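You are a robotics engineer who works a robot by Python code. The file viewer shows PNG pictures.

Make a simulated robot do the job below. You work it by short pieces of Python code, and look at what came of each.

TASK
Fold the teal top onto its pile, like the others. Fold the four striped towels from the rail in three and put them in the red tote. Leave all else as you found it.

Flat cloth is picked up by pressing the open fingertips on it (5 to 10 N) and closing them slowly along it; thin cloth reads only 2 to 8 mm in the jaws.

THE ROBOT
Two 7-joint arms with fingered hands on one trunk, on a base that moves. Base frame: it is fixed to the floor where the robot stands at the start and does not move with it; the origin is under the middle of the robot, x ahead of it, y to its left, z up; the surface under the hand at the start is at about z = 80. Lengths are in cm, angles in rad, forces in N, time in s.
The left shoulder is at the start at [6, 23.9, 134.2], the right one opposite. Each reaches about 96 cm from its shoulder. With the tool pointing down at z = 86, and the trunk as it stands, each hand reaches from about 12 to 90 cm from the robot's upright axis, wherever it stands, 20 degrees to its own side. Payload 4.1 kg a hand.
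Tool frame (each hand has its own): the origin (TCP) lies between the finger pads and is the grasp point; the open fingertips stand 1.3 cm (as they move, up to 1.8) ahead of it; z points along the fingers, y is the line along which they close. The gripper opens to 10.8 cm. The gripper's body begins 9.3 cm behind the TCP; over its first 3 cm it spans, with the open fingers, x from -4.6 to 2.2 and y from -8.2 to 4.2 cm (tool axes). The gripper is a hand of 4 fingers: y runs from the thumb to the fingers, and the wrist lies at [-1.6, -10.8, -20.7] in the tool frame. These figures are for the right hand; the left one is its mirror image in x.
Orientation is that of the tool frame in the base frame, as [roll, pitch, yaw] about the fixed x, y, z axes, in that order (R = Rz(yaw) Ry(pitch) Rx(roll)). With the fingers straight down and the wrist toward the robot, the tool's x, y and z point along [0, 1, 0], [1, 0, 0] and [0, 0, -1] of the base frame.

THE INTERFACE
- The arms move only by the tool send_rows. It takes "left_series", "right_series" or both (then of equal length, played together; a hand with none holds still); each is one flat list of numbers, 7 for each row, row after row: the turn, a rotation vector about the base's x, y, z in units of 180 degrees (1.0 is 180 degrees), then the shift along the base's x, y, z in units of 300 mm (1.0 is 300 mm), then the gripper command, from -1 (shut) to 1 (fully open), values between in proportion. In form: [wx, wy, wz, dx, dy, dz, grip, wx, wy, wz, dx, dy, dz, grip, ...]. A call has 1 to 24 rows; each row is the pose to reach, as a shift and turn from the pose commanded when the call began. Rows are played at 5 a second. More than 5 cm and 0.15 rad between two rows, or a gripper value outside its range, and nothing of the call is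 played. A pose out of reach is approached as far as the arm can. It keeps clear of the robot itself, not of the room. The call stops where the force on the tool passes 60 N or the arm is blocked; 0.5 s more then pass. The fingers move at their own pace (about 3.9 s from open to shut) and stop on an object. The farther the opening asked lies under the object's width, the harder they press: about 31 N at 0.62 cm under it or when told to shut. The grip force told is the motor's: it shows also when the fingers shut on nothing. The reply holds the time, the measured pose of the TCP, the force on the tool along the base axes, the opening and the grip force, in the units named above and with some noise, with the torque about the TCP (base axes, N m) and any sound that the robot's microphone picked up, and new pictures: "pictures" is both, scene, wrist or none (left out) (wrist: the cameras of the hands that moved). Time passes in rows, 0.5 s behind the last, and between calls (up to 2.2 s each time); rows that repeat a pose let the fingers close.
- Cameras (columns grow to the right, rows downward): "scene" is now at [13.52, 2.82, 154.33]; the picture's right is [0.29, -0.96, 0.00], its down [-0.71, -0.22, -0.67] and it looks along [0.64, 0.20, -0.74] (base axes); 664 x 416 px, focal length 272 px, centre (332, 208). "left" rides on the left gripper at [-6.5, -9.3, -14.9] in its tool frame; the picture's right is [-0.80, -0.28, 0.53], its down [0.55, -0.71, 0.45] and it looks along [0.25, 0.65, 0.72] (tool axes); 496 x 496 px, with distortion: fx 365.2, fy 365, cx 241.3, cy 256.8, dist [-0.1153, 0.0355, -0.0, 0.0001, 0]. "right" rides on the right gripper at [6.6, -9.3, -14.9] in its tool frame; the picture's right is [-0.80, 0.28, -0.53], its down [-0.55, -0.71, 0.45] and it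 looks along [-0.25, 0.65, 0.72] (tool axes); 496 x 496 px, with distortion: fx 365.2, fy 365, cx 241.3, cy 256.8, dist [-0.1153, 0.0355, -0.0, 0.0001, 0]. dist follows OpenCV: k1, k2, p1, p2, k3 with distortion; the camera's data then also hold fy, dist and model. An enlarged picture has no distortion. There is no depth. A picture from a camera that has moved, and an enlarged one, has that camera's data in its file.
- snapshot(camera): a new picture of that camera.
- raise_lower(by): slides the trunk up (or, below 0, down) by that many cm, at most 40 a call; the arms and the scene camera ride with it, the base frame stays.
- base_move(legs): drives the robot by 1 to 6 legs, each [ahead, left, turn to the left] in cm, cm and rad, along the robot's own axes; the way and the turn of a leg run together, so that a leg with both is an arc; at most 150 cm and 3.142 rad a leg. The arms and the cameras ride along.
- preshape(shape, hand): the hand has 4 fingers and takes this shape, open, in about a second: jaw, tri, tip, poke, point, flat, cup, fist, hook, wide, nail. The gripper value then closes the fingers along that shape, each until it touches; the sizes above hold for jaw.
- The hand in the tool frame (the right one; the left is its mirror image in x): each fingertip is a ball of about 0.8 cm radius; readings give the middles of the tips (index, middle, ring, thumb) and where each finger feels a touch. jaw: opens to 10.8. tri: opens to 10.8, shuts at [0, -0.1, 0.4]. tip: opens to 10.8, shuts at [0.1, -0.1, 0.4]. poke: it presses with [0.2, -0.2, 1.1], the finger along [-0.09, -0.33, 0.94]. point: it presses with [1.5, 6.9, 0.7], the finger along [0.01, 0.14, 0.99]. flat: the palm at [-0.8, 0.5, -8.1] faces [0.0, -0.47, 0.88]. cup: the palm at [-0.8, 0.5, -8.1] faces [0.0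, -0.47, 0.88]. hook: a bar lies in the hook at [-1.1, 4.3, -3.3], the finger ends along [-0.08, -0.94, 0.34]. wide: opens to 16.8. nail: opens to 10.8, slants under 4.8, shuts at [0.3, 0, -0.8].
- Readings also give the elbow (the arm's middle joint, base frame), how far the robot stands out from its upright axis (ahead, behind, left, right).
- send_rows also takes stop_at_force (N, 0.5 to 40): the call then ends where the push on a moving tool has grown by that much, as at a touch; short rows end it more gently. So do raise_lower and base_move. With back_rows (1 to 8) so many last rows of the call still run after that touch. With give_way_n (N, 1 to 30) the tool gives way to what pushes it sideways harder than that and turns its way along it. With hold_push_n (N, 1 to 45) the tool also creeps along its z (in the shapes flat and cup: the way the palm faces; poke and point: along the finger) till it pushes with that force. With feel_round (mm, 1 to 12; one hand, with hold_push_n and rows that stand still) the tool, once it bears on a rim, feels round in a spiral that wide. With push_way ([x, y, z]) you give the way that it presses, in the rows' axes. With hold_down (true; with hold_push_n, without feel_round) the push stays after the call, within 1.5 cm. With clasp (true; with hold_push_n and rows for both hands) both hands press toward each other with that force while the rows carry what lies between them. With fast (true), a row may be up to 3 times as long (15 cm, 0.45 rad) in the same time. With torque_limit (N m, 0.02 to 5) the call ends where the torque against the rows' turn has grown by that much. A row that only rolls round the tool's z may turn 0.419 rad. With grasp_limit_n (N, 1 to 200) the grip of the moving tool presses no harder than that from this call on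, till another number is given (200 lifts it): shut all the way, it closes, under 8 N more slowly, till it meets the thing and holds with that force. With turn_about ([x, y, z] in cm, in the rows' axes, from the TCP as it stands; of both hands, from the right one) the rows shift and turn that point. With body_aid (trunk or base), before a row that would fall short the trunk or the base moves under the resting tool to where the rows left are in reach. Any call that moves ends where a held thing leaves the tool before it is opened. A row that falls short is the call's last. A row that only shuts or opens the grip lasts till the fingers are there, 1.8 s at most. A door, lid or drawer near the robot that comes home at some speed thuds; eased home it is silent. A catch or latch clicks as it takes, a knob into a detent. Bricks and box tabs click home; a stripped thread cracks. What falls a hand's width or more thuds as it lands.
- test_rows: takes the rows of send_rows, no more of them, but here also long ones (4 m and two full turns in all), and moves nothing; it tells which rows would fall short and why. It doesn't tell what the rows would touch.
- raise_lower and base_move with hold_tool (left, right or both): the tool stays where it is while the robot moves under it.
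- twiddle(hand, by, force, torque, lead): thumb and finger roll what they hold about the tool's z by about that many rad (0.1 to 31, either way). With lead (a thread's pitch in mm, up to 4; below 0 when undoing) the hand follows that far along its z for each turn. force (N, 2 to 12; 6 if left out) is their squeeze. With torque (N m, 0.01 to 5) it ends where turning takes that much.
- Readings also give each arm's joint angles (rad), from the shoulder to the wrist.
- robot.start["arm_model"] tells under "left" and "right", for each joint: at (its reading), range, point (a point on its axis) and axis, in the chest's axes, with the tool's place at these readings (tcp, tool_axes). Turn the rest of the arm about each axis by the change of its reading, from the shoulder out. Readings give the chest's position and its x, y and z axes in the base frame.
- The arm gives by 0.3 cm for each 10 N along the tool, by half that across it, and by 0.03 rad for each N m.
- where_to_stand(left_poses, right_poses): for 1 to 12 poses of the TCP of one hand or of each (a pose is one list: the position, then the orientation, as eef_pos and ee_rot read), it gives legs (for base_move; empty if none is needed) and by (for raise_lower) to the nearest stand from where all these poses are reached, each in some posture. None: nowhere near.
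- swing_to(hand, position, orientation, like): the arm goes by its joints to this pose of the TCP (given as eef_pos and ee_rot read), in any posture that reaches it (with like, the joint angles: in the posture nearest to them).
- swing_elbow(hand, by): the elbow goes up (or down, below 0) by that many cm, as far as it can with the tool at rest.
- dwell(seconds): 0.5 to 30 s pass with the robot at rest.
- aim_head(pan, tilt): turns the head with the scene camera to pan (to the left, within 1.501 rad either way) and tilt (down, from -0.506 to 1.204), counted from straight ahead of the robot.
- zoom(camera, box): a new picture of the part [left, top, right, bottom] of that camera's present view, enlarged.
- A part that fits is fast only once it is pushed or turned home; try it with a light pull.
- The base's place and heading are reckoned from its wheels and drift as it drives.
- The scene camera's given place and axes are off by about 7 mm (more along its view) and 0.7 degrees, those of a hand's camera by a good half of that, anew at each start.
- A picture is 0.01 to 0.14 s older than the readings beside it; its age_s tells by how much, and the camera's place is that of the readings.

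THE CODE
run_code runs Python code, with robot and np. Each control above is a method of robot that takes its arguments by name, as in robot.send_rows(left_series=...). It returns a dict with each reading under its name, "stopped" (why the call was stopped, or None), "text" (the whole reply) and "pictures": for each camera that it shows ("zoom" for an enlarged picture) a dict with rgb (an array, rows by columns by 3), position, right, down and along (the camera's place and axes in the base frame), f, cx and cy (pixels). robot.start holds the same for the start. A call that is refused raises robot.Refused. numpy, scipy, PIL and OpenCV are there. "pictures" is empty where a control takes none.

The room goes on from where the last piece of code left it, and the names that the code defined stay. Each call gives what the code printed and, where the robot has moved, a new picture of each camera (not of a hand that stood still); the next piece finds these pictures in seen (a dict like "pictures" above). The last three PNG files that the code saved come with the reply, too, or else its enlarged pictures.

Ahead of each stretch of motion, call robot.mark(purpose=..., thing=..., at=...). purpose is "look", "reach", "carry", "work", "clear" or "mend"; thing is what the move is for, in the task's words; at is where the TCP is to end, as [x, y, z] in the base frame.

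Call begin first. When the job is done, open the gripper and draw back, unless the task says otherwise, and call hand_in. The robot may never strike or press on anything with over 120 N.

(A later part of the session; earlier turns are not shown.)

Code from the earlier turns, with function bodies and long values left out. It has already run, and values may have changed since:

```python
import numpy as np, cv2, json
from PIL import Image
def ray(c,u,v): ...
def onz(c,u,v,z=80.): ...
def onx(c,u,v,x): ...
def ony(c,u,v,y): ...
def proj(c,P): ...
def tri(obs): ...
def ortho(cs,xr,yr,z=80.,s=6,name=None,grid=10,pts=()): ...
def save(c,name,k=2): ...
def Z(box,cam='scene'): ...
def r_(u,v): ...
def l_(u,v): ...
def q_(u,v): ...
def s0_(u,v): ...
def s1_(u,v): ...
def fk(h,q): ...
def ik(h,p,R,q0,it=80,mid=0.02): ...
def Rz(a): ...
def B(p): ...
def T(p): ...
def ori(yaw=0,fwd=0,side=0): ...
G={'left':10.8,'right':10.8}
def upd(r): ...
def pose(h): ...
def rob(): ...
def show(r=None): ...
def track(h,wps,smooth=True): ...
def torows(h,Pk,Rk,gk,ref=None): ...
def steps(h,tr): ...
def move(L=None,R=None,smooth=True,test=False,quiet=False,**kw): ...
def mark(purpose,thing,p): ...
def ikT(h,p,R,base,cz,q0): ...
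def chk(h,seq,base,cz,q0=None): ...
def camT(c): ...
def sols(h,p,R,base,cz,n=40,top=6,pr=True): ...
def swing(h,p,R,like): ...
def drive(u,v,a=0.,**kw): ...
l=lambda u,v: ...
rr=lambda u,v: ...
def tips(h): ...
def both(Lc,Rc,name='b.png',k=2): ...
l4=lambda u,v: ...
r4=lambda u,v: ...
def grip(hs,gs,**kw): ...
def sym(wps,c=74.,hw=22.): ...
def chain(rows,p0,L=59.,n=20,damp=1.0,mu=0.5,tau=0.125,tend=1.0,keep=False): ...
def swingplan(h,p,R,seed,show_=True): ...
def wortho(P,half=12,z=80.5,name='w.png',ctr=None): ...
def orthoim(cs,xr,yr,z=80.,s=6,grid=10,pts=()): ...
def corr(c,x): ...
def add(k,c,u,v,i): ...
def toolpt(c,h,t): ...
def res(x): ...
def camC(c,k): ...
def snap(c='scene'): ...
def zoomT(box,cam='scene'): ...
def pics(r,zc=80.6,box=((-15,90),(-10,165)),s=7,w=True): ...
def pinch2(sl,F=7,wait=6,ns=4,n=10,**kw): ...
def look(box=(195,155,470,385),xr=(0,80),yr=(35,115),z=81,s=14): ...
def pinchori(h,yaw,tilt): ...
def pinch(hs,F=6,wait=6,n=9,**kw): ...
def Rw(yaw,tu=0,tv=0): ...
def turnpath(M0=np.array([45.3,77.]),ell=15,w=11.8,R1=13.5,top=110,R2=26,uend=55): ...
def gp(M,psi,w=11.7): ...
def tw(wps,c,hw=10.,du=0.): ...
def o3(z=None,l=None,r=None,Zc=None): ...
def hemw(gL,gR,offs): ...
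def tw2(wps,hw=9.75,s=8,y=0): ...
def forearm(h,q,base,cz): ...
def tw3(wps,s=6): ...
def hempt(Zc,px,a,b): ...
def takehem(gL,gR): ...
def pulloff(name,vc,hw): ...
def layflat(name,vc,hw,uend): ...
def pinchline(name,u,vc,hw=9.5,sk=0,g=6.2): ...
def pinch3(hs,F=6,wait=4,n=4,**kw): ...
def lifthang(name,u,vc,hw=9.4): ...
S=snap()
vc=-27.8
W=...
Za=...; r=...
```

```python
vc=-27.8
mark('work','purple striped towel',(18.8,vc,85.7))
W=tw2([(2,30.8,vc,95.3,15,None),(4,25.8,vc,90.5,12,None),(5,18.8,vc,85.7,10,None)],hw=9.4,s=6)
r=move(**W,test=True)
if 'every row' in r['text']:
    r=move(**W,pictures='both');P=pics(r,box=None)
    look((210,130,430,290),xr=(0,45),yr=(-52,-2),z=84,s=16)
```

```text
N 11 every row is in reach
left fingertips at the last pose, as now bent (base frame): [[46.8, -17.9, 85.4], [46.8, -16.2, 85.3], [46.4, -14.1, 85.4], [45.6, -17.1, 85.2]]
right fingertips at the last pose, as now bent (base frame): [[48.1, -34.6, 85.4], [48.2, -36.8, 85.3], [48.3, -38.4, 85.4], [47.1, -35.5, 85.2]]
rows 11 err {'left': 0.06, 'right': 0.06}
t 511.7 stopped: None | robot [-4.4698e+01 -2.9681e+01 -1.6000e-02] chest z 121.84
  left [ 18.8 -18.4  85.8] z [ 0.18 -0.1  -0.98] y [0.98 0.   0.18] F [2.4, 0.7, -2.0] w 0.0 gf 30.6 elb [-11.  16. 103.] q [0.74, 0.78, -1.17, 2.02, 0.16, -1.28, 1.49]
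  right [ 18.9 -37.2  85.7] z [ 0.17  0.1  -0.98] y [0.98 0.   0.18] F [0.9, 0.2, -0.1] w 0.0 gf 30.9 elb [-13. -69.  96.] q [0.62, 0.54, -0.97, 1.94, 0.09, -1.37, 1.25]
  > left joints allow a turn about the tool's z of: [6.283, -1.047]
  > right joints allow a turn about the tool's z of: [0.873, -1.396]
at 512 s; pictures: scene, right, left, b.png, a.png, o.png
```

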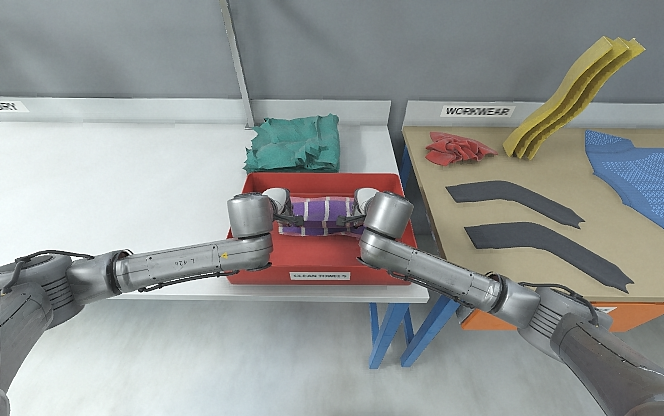

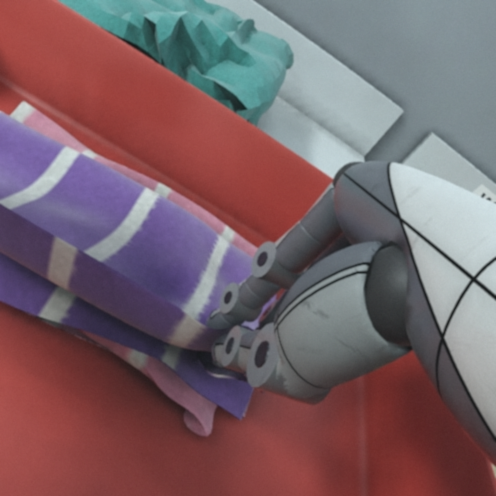

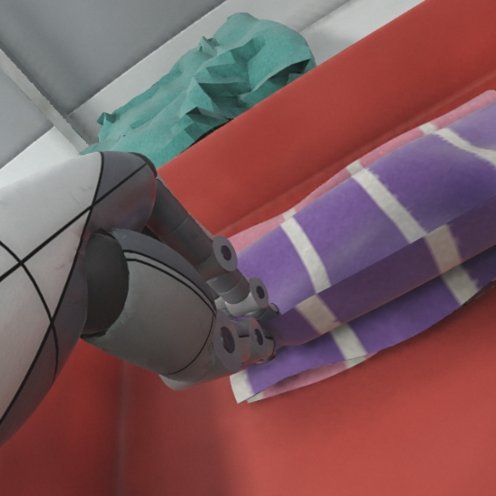

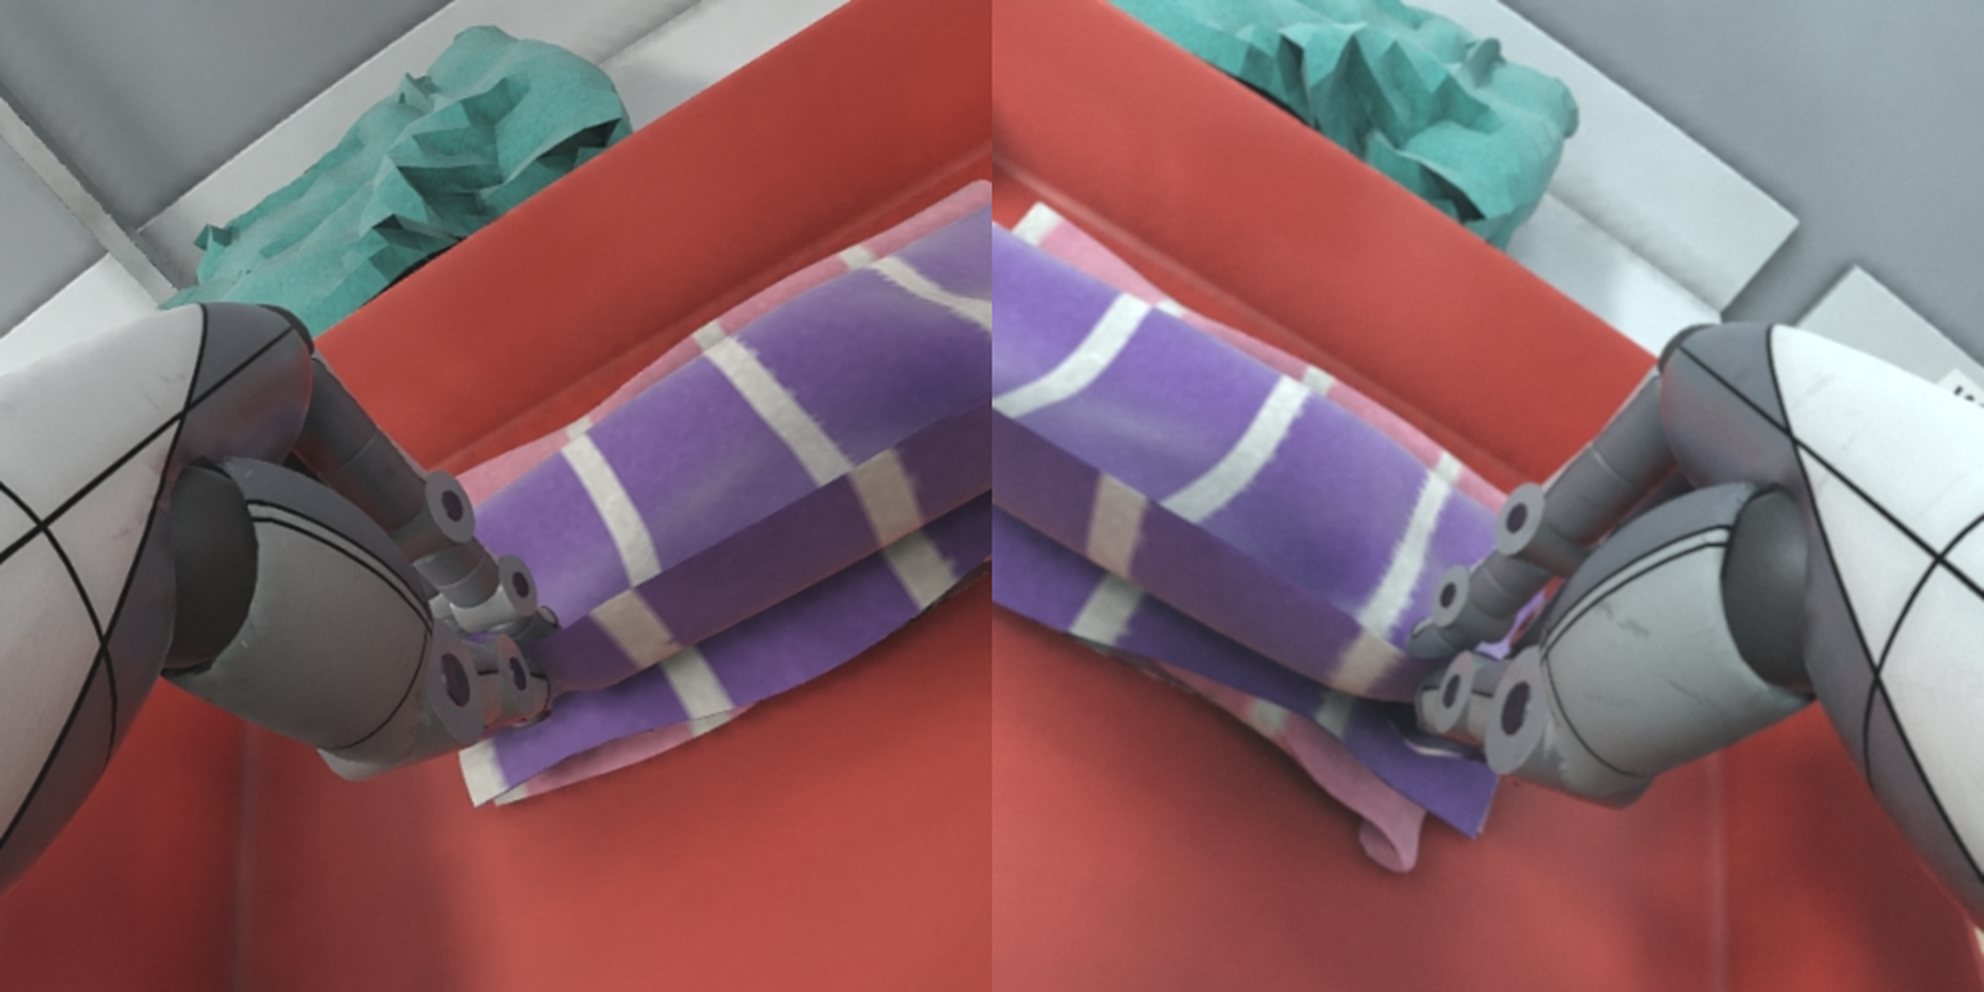

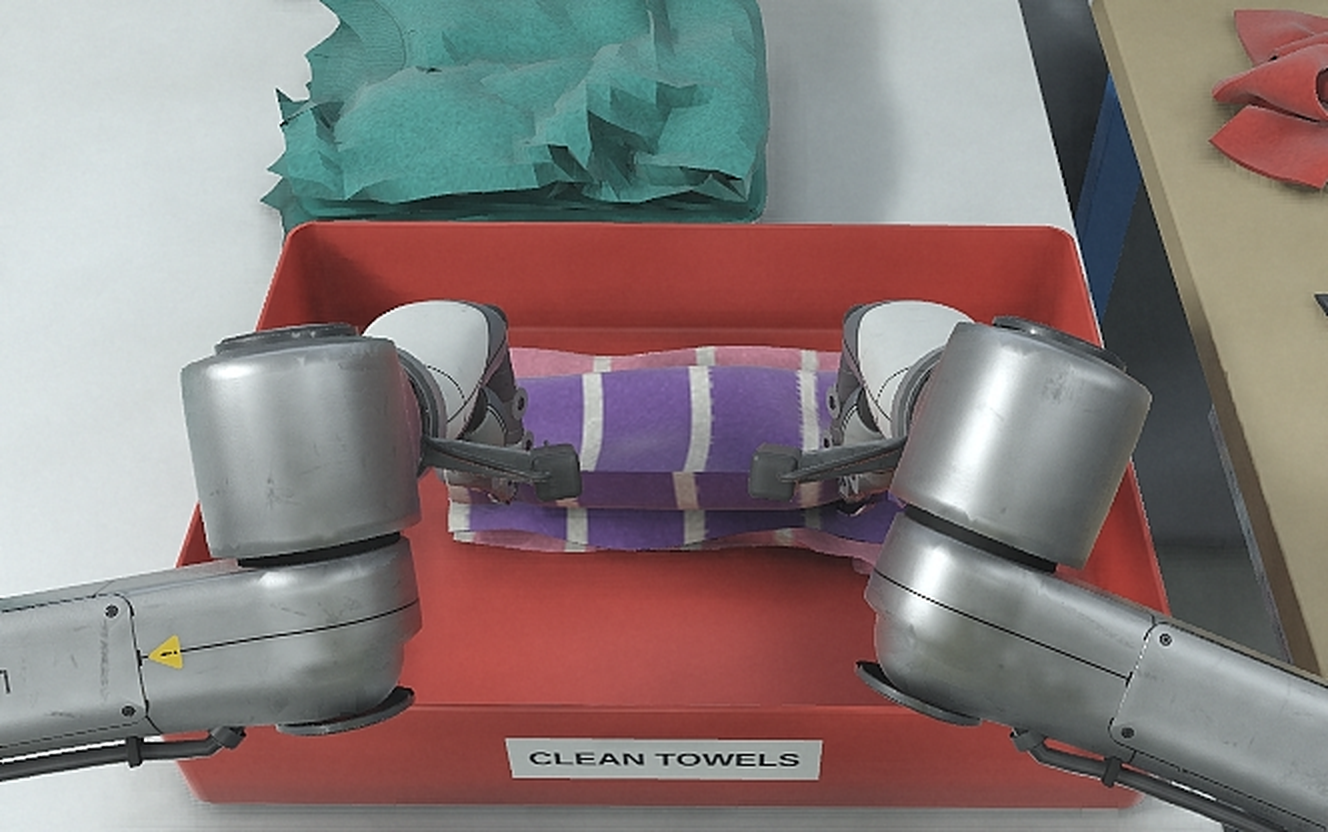

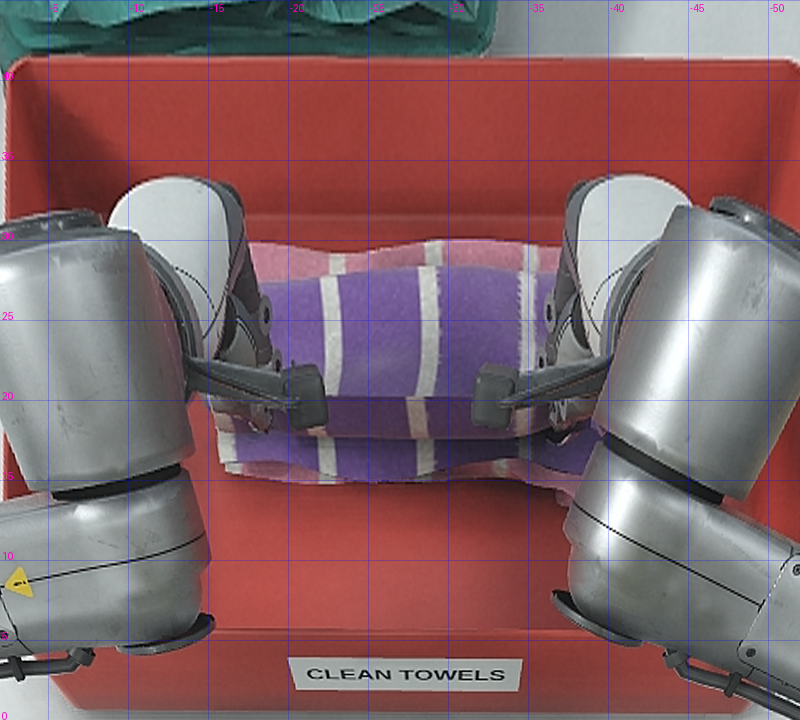

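```python
mark('clear','purple striped towel',(13,vc,95))
W=tw2([(5,17.0,vc,85.7,10,2.6),(5,12.8,vc,86.4,9,3.2),(4,12,vc,96,14,4.0,0,10.5,7)],hw=9.4,s=6)
r=move(**W,test=True)
if 'every row' in r['text']:
    r=move(**W,pictures='both');P=pics(r,box=None)
    look((210,130,430,290),xr=(0,45),yr=(-52,-2),z=84,s=16)
```

```text
N 14 every row is in reach
left fingertips at the last pose, as now bent (base frame): [[39.9, -17.3, 95.7], [40.0, -15.6, 95.6], [39.5, -13.5, 95.6], [38.8, -16.5, 95.4]]
right fingertips at the last pose, as now bent (base frame): [[41.5, -36.3, 95.8], [41.5, -38.5, 95.5], [41.5, -40.0, 95.6], [40.5, -37.2, 95.5]]
rows 14 err {'left': 0.07, 'right': 0.04}
t 515.3 stopped: None | robot [-4.4708e+01 -2.9680e+01 -1.6000e-02] chest z 121.96
  left [ 11.9 -17.3  96. ] z [ 0.23 -0.13 -0.96] y [ 0.97 -0.    0.24] F [0.0, 0.5, -3.0] w 3.81 gf 0.0 elb [-12.  19. 106.] q [0.75, 0.9, -1.09, 2.39, 0.19, -1.52, 1.53]
  right [ 12.  -38.3  96. ] z [ 0.24  0.12 -0.96] y [0.97 0.   0.24] F [1.2, -1.1, -1.2] w 3.66 gf 0.1 elb [-13. -71.  97.] q [0.63, 0.59, -0.92, 2.31, 0.09, -1.66, 1.26]
  > left joints allow a turn about the tool's z of: [1.396, -0.524]
  > right joints allow a turn about the tool's z of: [0.349, -5.585]
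at 515 s; pictures: scene, right, left, b.png, a.png, o.png
```

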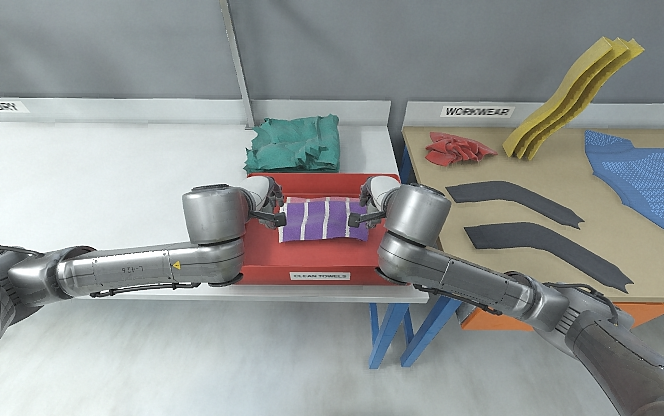

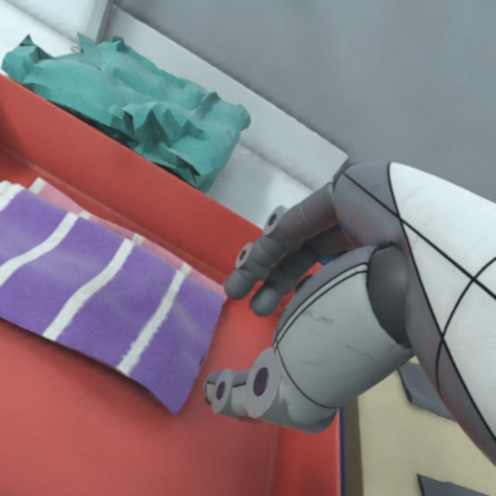

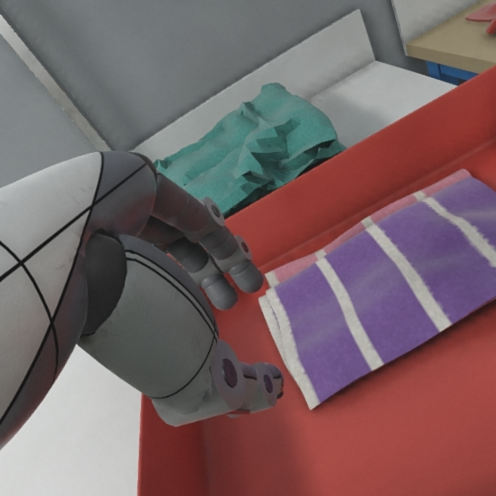

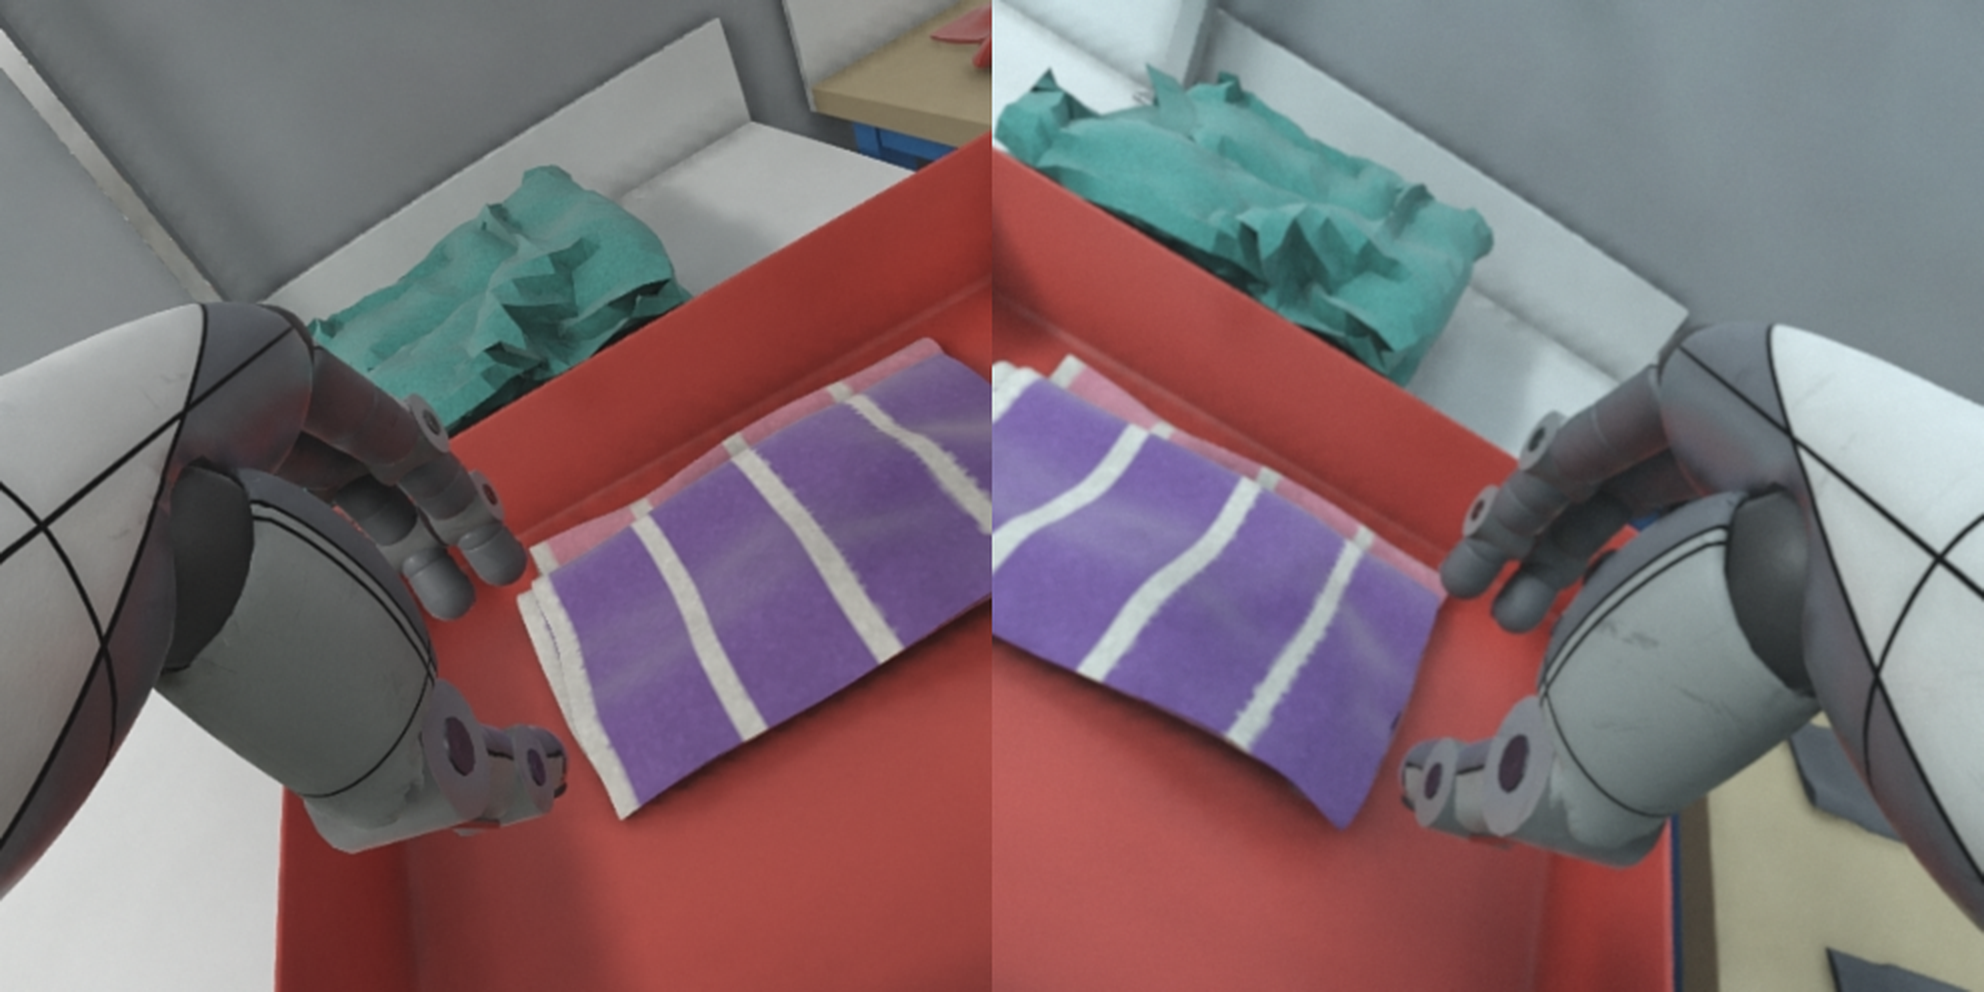

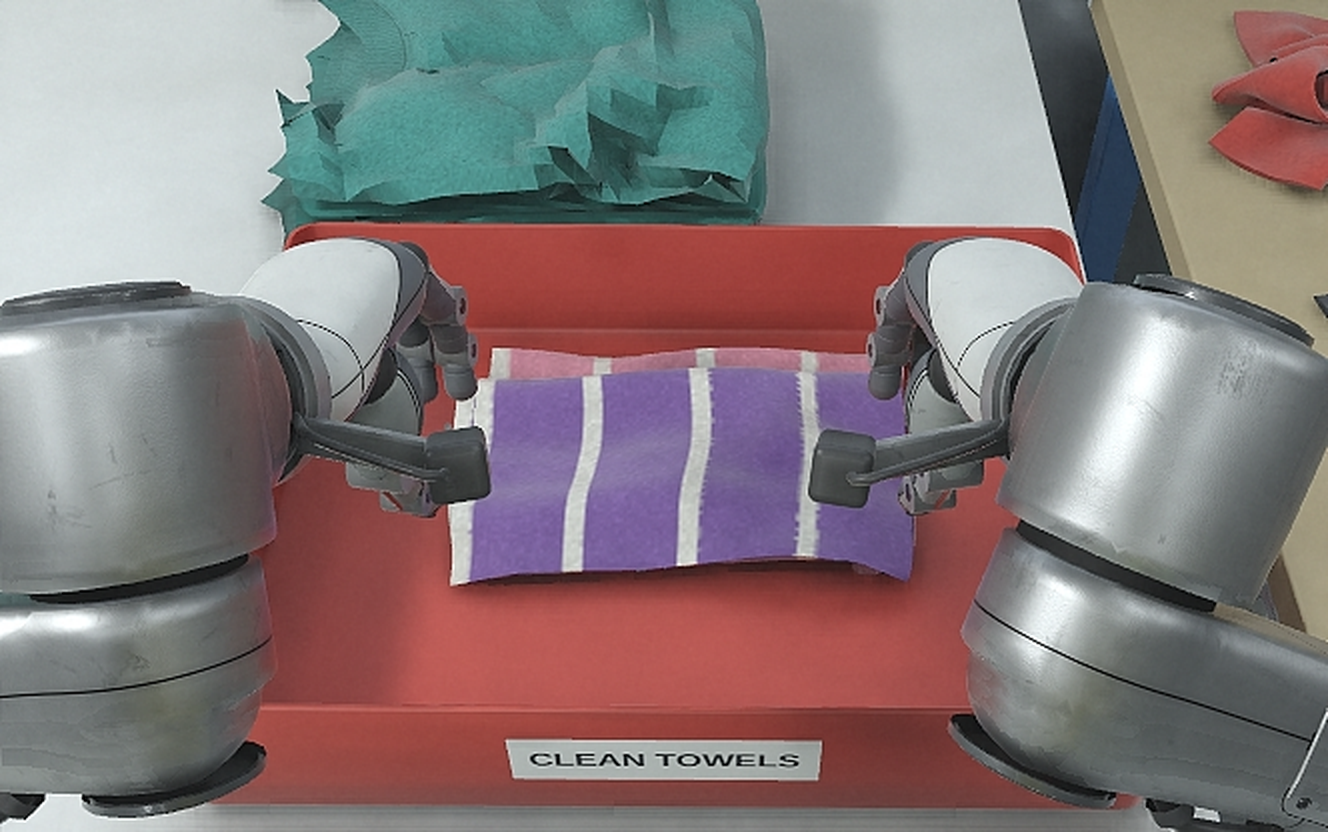

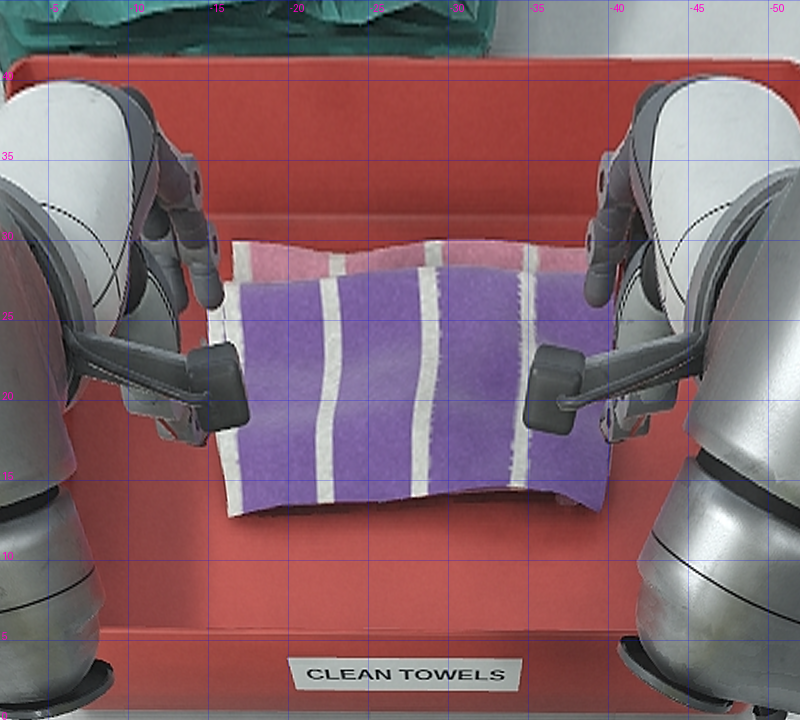

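```python
Lc,Rc=P['left'],P['right'];Zq=zoomT((210,130,430,290))
print(Zq['rgb'].shape)
def t3(z=None,l=None,r=None,k=1.):
    ob=[]
    if z: ob.append((Zq,z[0]*k,z[1]*k))
    if l: ob.append((Lc,l[0]/2,l[1]/2))
    if r: ob.append((Rc,r[0]/2-496,r[1]/2))
    return tri(ob)
k=Zq['rgb'].shape[1]/1328
for a in [((451,585),(622,820),None),((908,580),None,(1343,828)),((573,571),(753,735),None),((687,566),(890,658),(1092,673)),((806,555),None,(1240,744)),
          ((592,377),(645,520),(1138,428)),((701,368),(742,458),(1252,482)),((806,373),(853,400),(1360,540)),((491,349),(531,548),(1068,354))]:
    print(t3(*a,k=k))
```

```text
(416, 664, 3)
(array([ 14.21, -15.91,  81.88]), [0.03, 0.03])
(array([ 14.98, -40.  ,  81.31]), [0.01, 0.01])
(array([ 15.15, -22.15,  81.79]), [0.06, 0.06])
(array([ 15.5 , -28.24,  81.87]), [0.02, 0.15, 0.17])
(array([ 15.11, -34.54,  83.29]), [0.07, 0.07])
(array([ 27.82, -22.64,  83.42]), [0.19, 0.17, 0.02])
(array([ 29.19, -28.8 ,  82.82]), [0.18, 0.21, 0.09])
(array([ 28.76, -35.12,  83.07]), [0.04, 0.3, 0.29])
(array([ 31.65, -16.22,  82.15]), [0.13, 0.13, 0.03])
at 515 s; pictures: 392_zoom.png
```

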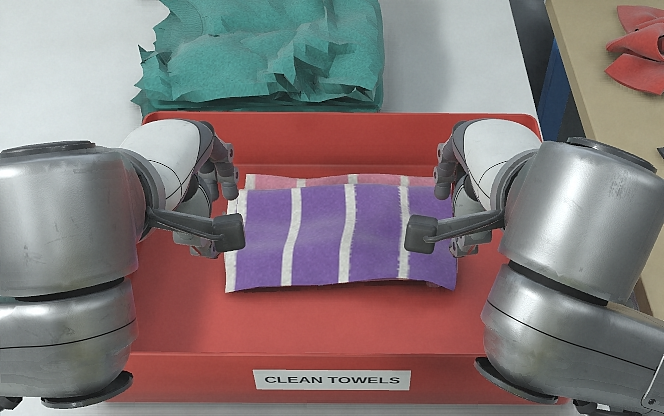

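```python
vc=89.
mark('reach','orange striped towel',(59,vc,117))
W=tw([(8,42,111,64,8,0,6.2,11)],rob()[1],du=rob()[0]+22)
r=move(**W,test=True)
if 'every row' in r['text']:
    r=move(**W)
    r=drive(-22,vc,0.)
    Zq=zoomT((240,20,424,135));save(Zq,'a.png',2)
    Lc,Rc=snap('left'),snap('right');both(Lc,Rc)
```

```text
N 8 every row is in reach
left fingertips at the last pose, as now bent (base frame): [[48.6, -17.9, 113.4], [48.7, -16.1, 113.3], [48.4, -14.2, 113.4], [46.1, -17.0, 108.4]]
right fingertips at the last pose, as now bent (base frame): [[50.2, -37.9, 113.2], [50.6, -39.8, 113.2], [50.6, -41.6, 113.3], [47.9, -39.2, 108.3]]
rows 8 err {'left': 0.09, 'right': 0.08}
t 517.2 stopped: None | robot [-4.4708e+01 -2.9680e+01 -1.6000e-02] chest z 122.03
  left [ 19.4 -18.7 111. ] z [ 0.89 -0.13 -0.44] y [ 0.44 -0.    0.9 ] F [1.5, 3.1, -1.6] w 6.14 gf 0.0 elb [-11.  18. 105.] q [0.75, 0.85, -1.13, 2.17, -0.75, -1.28, 1.66]
  right [ 19.3 -40.7 110.9] z [ 0.89  0.14 -0.44] y [0.44 0.   0.9 ] F [2.7, 0.0, 0.5] w 6.15 gf 0.3 elb [-15. -74.  98.] q [0.58, 0.69, -0.9, 2.15, -0.76, -1.11, 1.46]
  > left joints allow a turn about the tool's z of: [2.443, -1.92]
  > right joints allow a turn about the tool's z of: [1.745, -2.443]
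t 523.3 stopped: None | robot [-2.2089e+01  9.1989e+01 -2.0000e-02] chest z 122.03
  left [ 42.  102.7 111. ] z [ 0.89 -0.14 -0.43] y [ 0.44 -0.01  0.9 ] F [1.0, 2.4, -1.9] w 6.15 gf 0.1 elb [ 11. 139. 105.] q [0.75, 0.85, -1.12, 2.17, -0.75, -1.28, 1.66]
  right [ 41.9  80.7 110.9] z [ 0.89  0.14 -0.44] y [0.44 0.   0.9 ] F [1.6, 0.1, 0.5] w 6.15 gf 0.1 elb [ 7. 47. 98.] q [0.58, 0.69, -0.9, 2.15, -0.76, -1.11, 1.46]
at 523 s; pictures: scene, right, left, a.png, b.png
```

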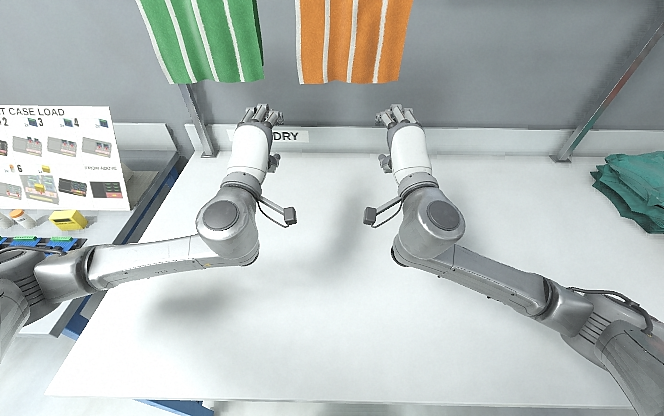

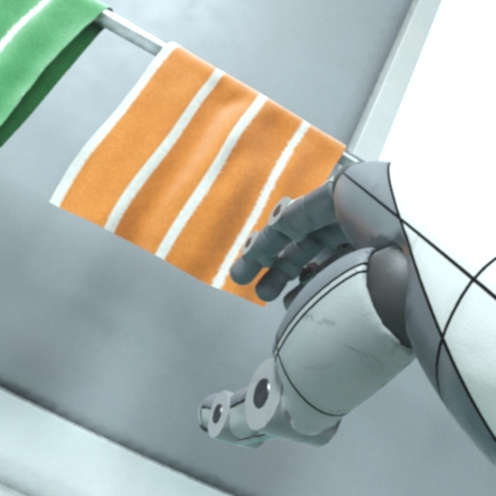

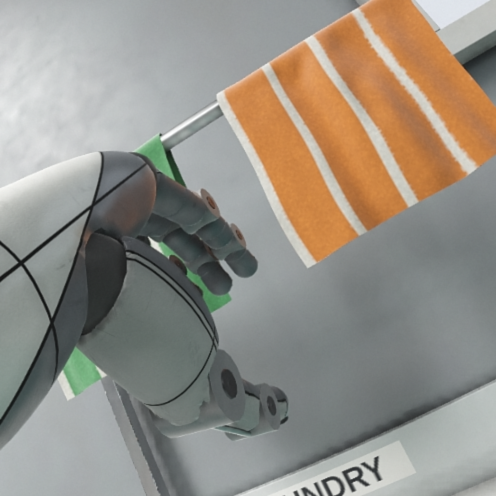

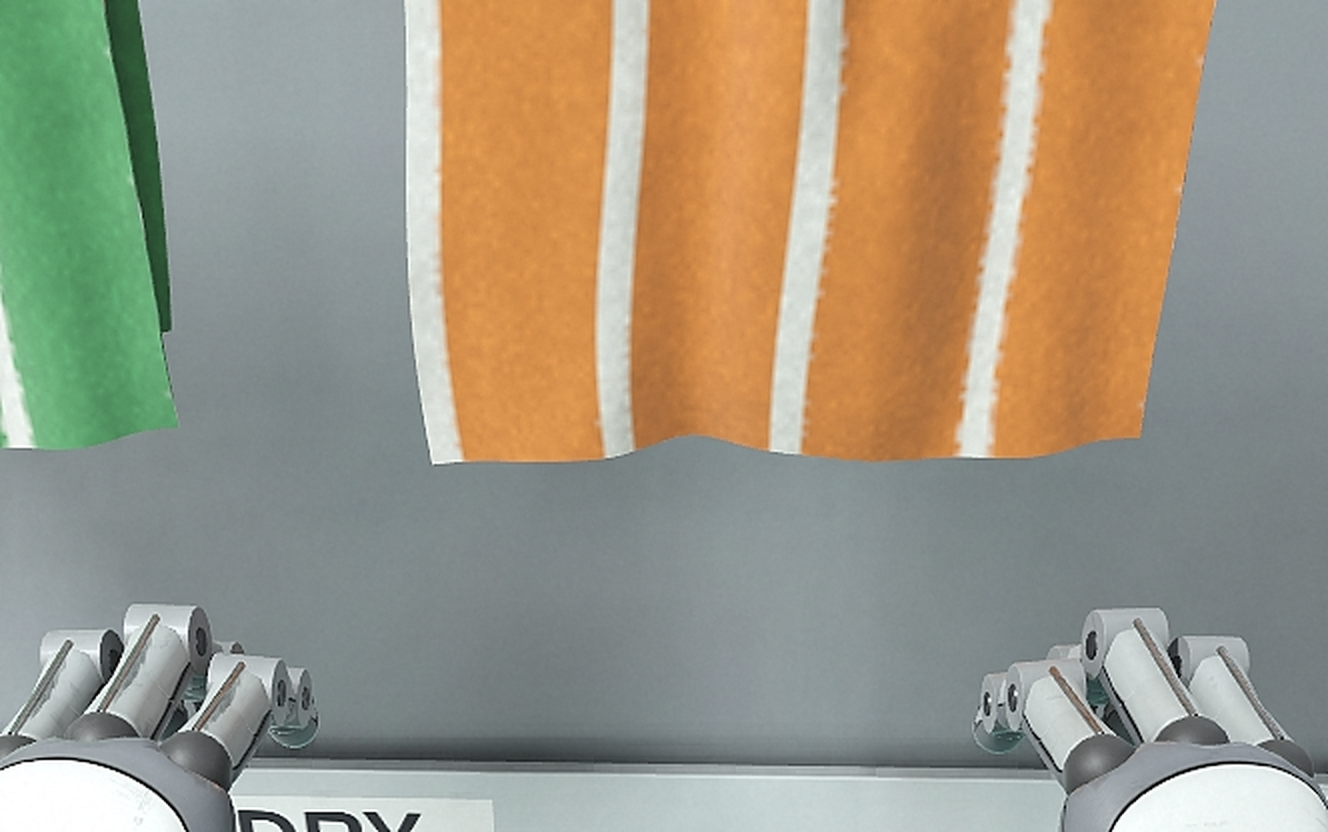

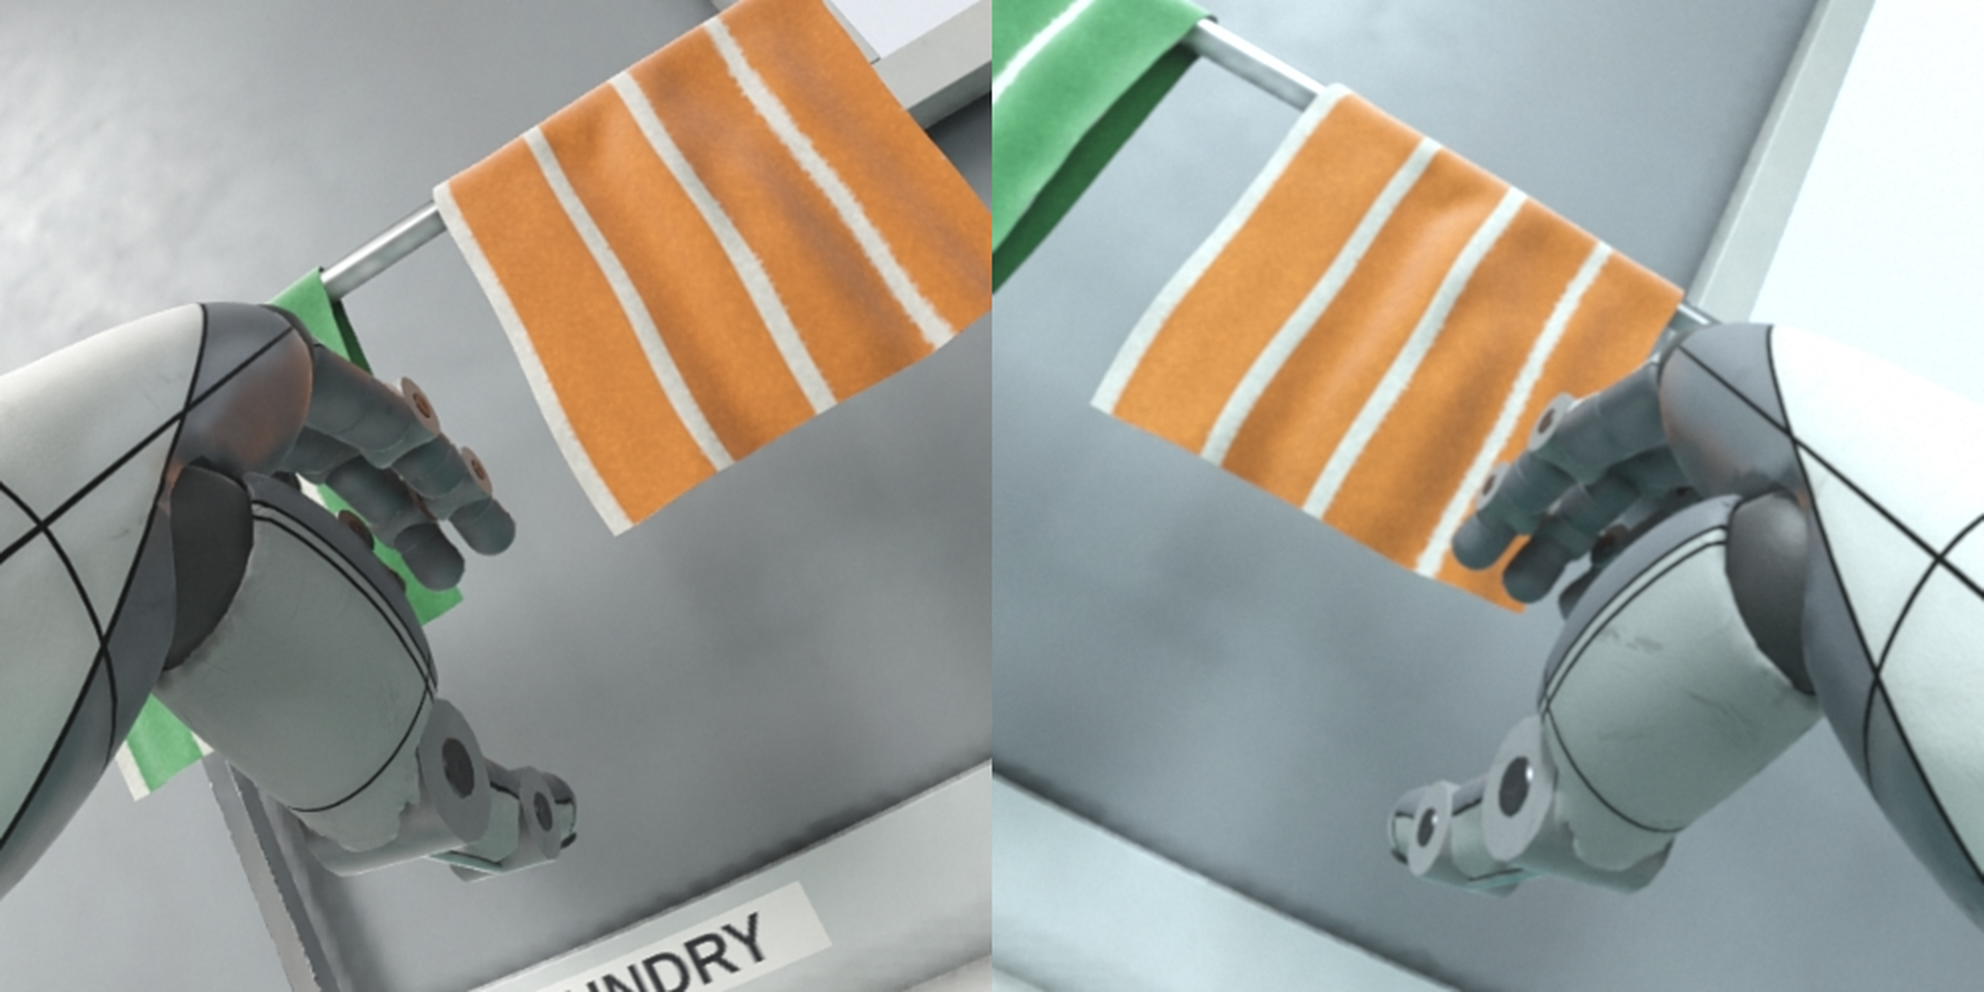

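```python
cl=o3((432,464),(618,536),(1091,403),Zq);cr=o3((1140,437),None,(1524,612),Zq)
print(cl,cr)
for a in [((463,461),(634,524),(1111,414)),((620,455),(726,467),(1210,463)),((787,452),(827,408),(1313,516)),((973,457),(943,341),(1427,573))]: print(o3(*a,Zq))
print('rail',o3(None,(436,192),(1330,87),Zq),o3(None,(532,131),(1432,141),Zq),o3(None,(714,19),(1604,246),Zq))
a,b=cl[0],cr[0]
for px in [(480,461),(500,461),(540,462),(1040,455),(1080,445),(1110,440)]: print(px,hempt(Zq,px,a,b))
```

```text
(array([ 60.39,  98.82, 114.82]), [0.17, 0.17, 0.05]) (array([ 60.01,  75.11, 116.01]), [0.1, 0.1])
(array([ 60.49,  97.79, 114.91]), [0.15, 0.16, 0.11])
(array([ 60.4 ,  92.48, 115.16]), [0.15, 0.15, 0.13])
(array([ 60.33,  86.84, 115.3 ]), [0.15, 0.12, 0.12])
(array([ 59.82,  80.59, 115.38]), [0.17, 0.06, 0.12])
rail (array([ 59.21,  97.97, 136.59]), [0.22, 0.22]) (array([ 59.22,  91.63, 136.85]), [0.09, 0.09]) (array([ 58.43,  80.32, 136.41]), [0.1, 0.1])
(480, 461) [ 60.6  97.4 114.9]
(500, 461) [ 60.5  96.7 114.9]
(540, 462) [ 60.2  95.3 115. ]
(1040, 455) [ 59.   78.7 115.8]
(1080, 445) [ 59.6  77.3 115.9]
(1110, 440) [ 59.9  76.2 116. ]
at 523 s; pictures: none, as the robot has not moved
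```

```python
g=o3((178,427),(463,598),None,Zq);print('green front corner',g)
o=np.array(Zq['position']);d=ray(Zq,170/2,330/2);print(o)
for u in (60,61,62,63,64): print(u,(o+d*(u-o[0])/d[0]).round(1))
Z1=zoomT((500//2-40,0,992//2,330),'left') if False else None
print(Lc['position'],Rc['position'])
```

```text
green front corner (array([ 60.69, 107.34, 115.91]), [0.09, 0.09])
[ -7.41196679  92.11996149 142.383131  ]
60 [ 60.  107.  119.2]
61 [ 61.  107.2 118.8]
62 [ 62.  107.5 118.5]
63 [ 63.  107.7 118.2]
64 [ 64.  107.9 117.8]
[ 23.80654115  98.44571847 109.54246263] [ 23.86441202  85.27850115 109.60496833]
at 523 s; pictures: none, as the robot has not moved
```

```python
gL=(60.9,96.7,117.0);gR=(60.2,77.3,117.8)
mark('reach','orange striped towel',(60.5,87,117.4))
r=takehem(gL,gR)
```

```text
N 26 every row is in reach
left fingertips at the last pose, as now bent (base frame): [[77.6, 100.1, 120.6], [77.7, 102.0, 120.6], [77.4, 103.8, 120.7], [81.2, 101.7, 113.8]]
right fingertips at the last pose, as now bent (base frame): [[78.4, 82.6, 121.3], [78.7, 80.7, 121.4], [78.7, 79.0, 121.4], [82.1, 81.6, 114.5]]
rows 26 err {'left': 0.05, 'right': 0.15}
t 532.2 stopped: None | robot [-2.2103e+01  9.1950e+01 -2.0000e-02] chest z 122.04
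  left [ 60.9  96.7 117. ] z [ 0.87 -0.14  0.47] y [-0.47  0.    0.88] F [0.2, 3.1, -5.6] w 0.07 gf 31.1 elb [ 22. 120. 108.] q [1.11, 0.4, -1.19, 0.72, -1.74, -1.44, 2.73]
  right [ 60.1  77.4 117.7] z [0.87 0.14 0.47] y [-0.47  0.    0.88] F [0.9, -0.8, -0.5] w 0.19 gf 31.3 elb [ 18.  57. 106.] q [0.97, 0.5, -0.88, 0.84, -2.03, -1.31, 2.85]
  > left_mean force: [1.25, 2.28, -4.07]
  > right_mean force: [1.24, -0.03, -0.39]
  > left joints allow a turn about the tool's z of: [1.92, -0.349]
  > right joints allow a turn about the tool's z of: [0.175, -2.967]
[[[60.7, 95.7, 118.0], [60.9, 97.8, 117.8], [61.1, 99.5, 117.5], [60.9, 96.4, 116.9]], [[60.0, 78.3, 118.9], [60.1, 76.6, 118.6], [60.3, 74.7, 118.2], [60.1, 77.7, 117.7]]]
at 532 s; pictures: scene, right, left, b.png, a.png
```

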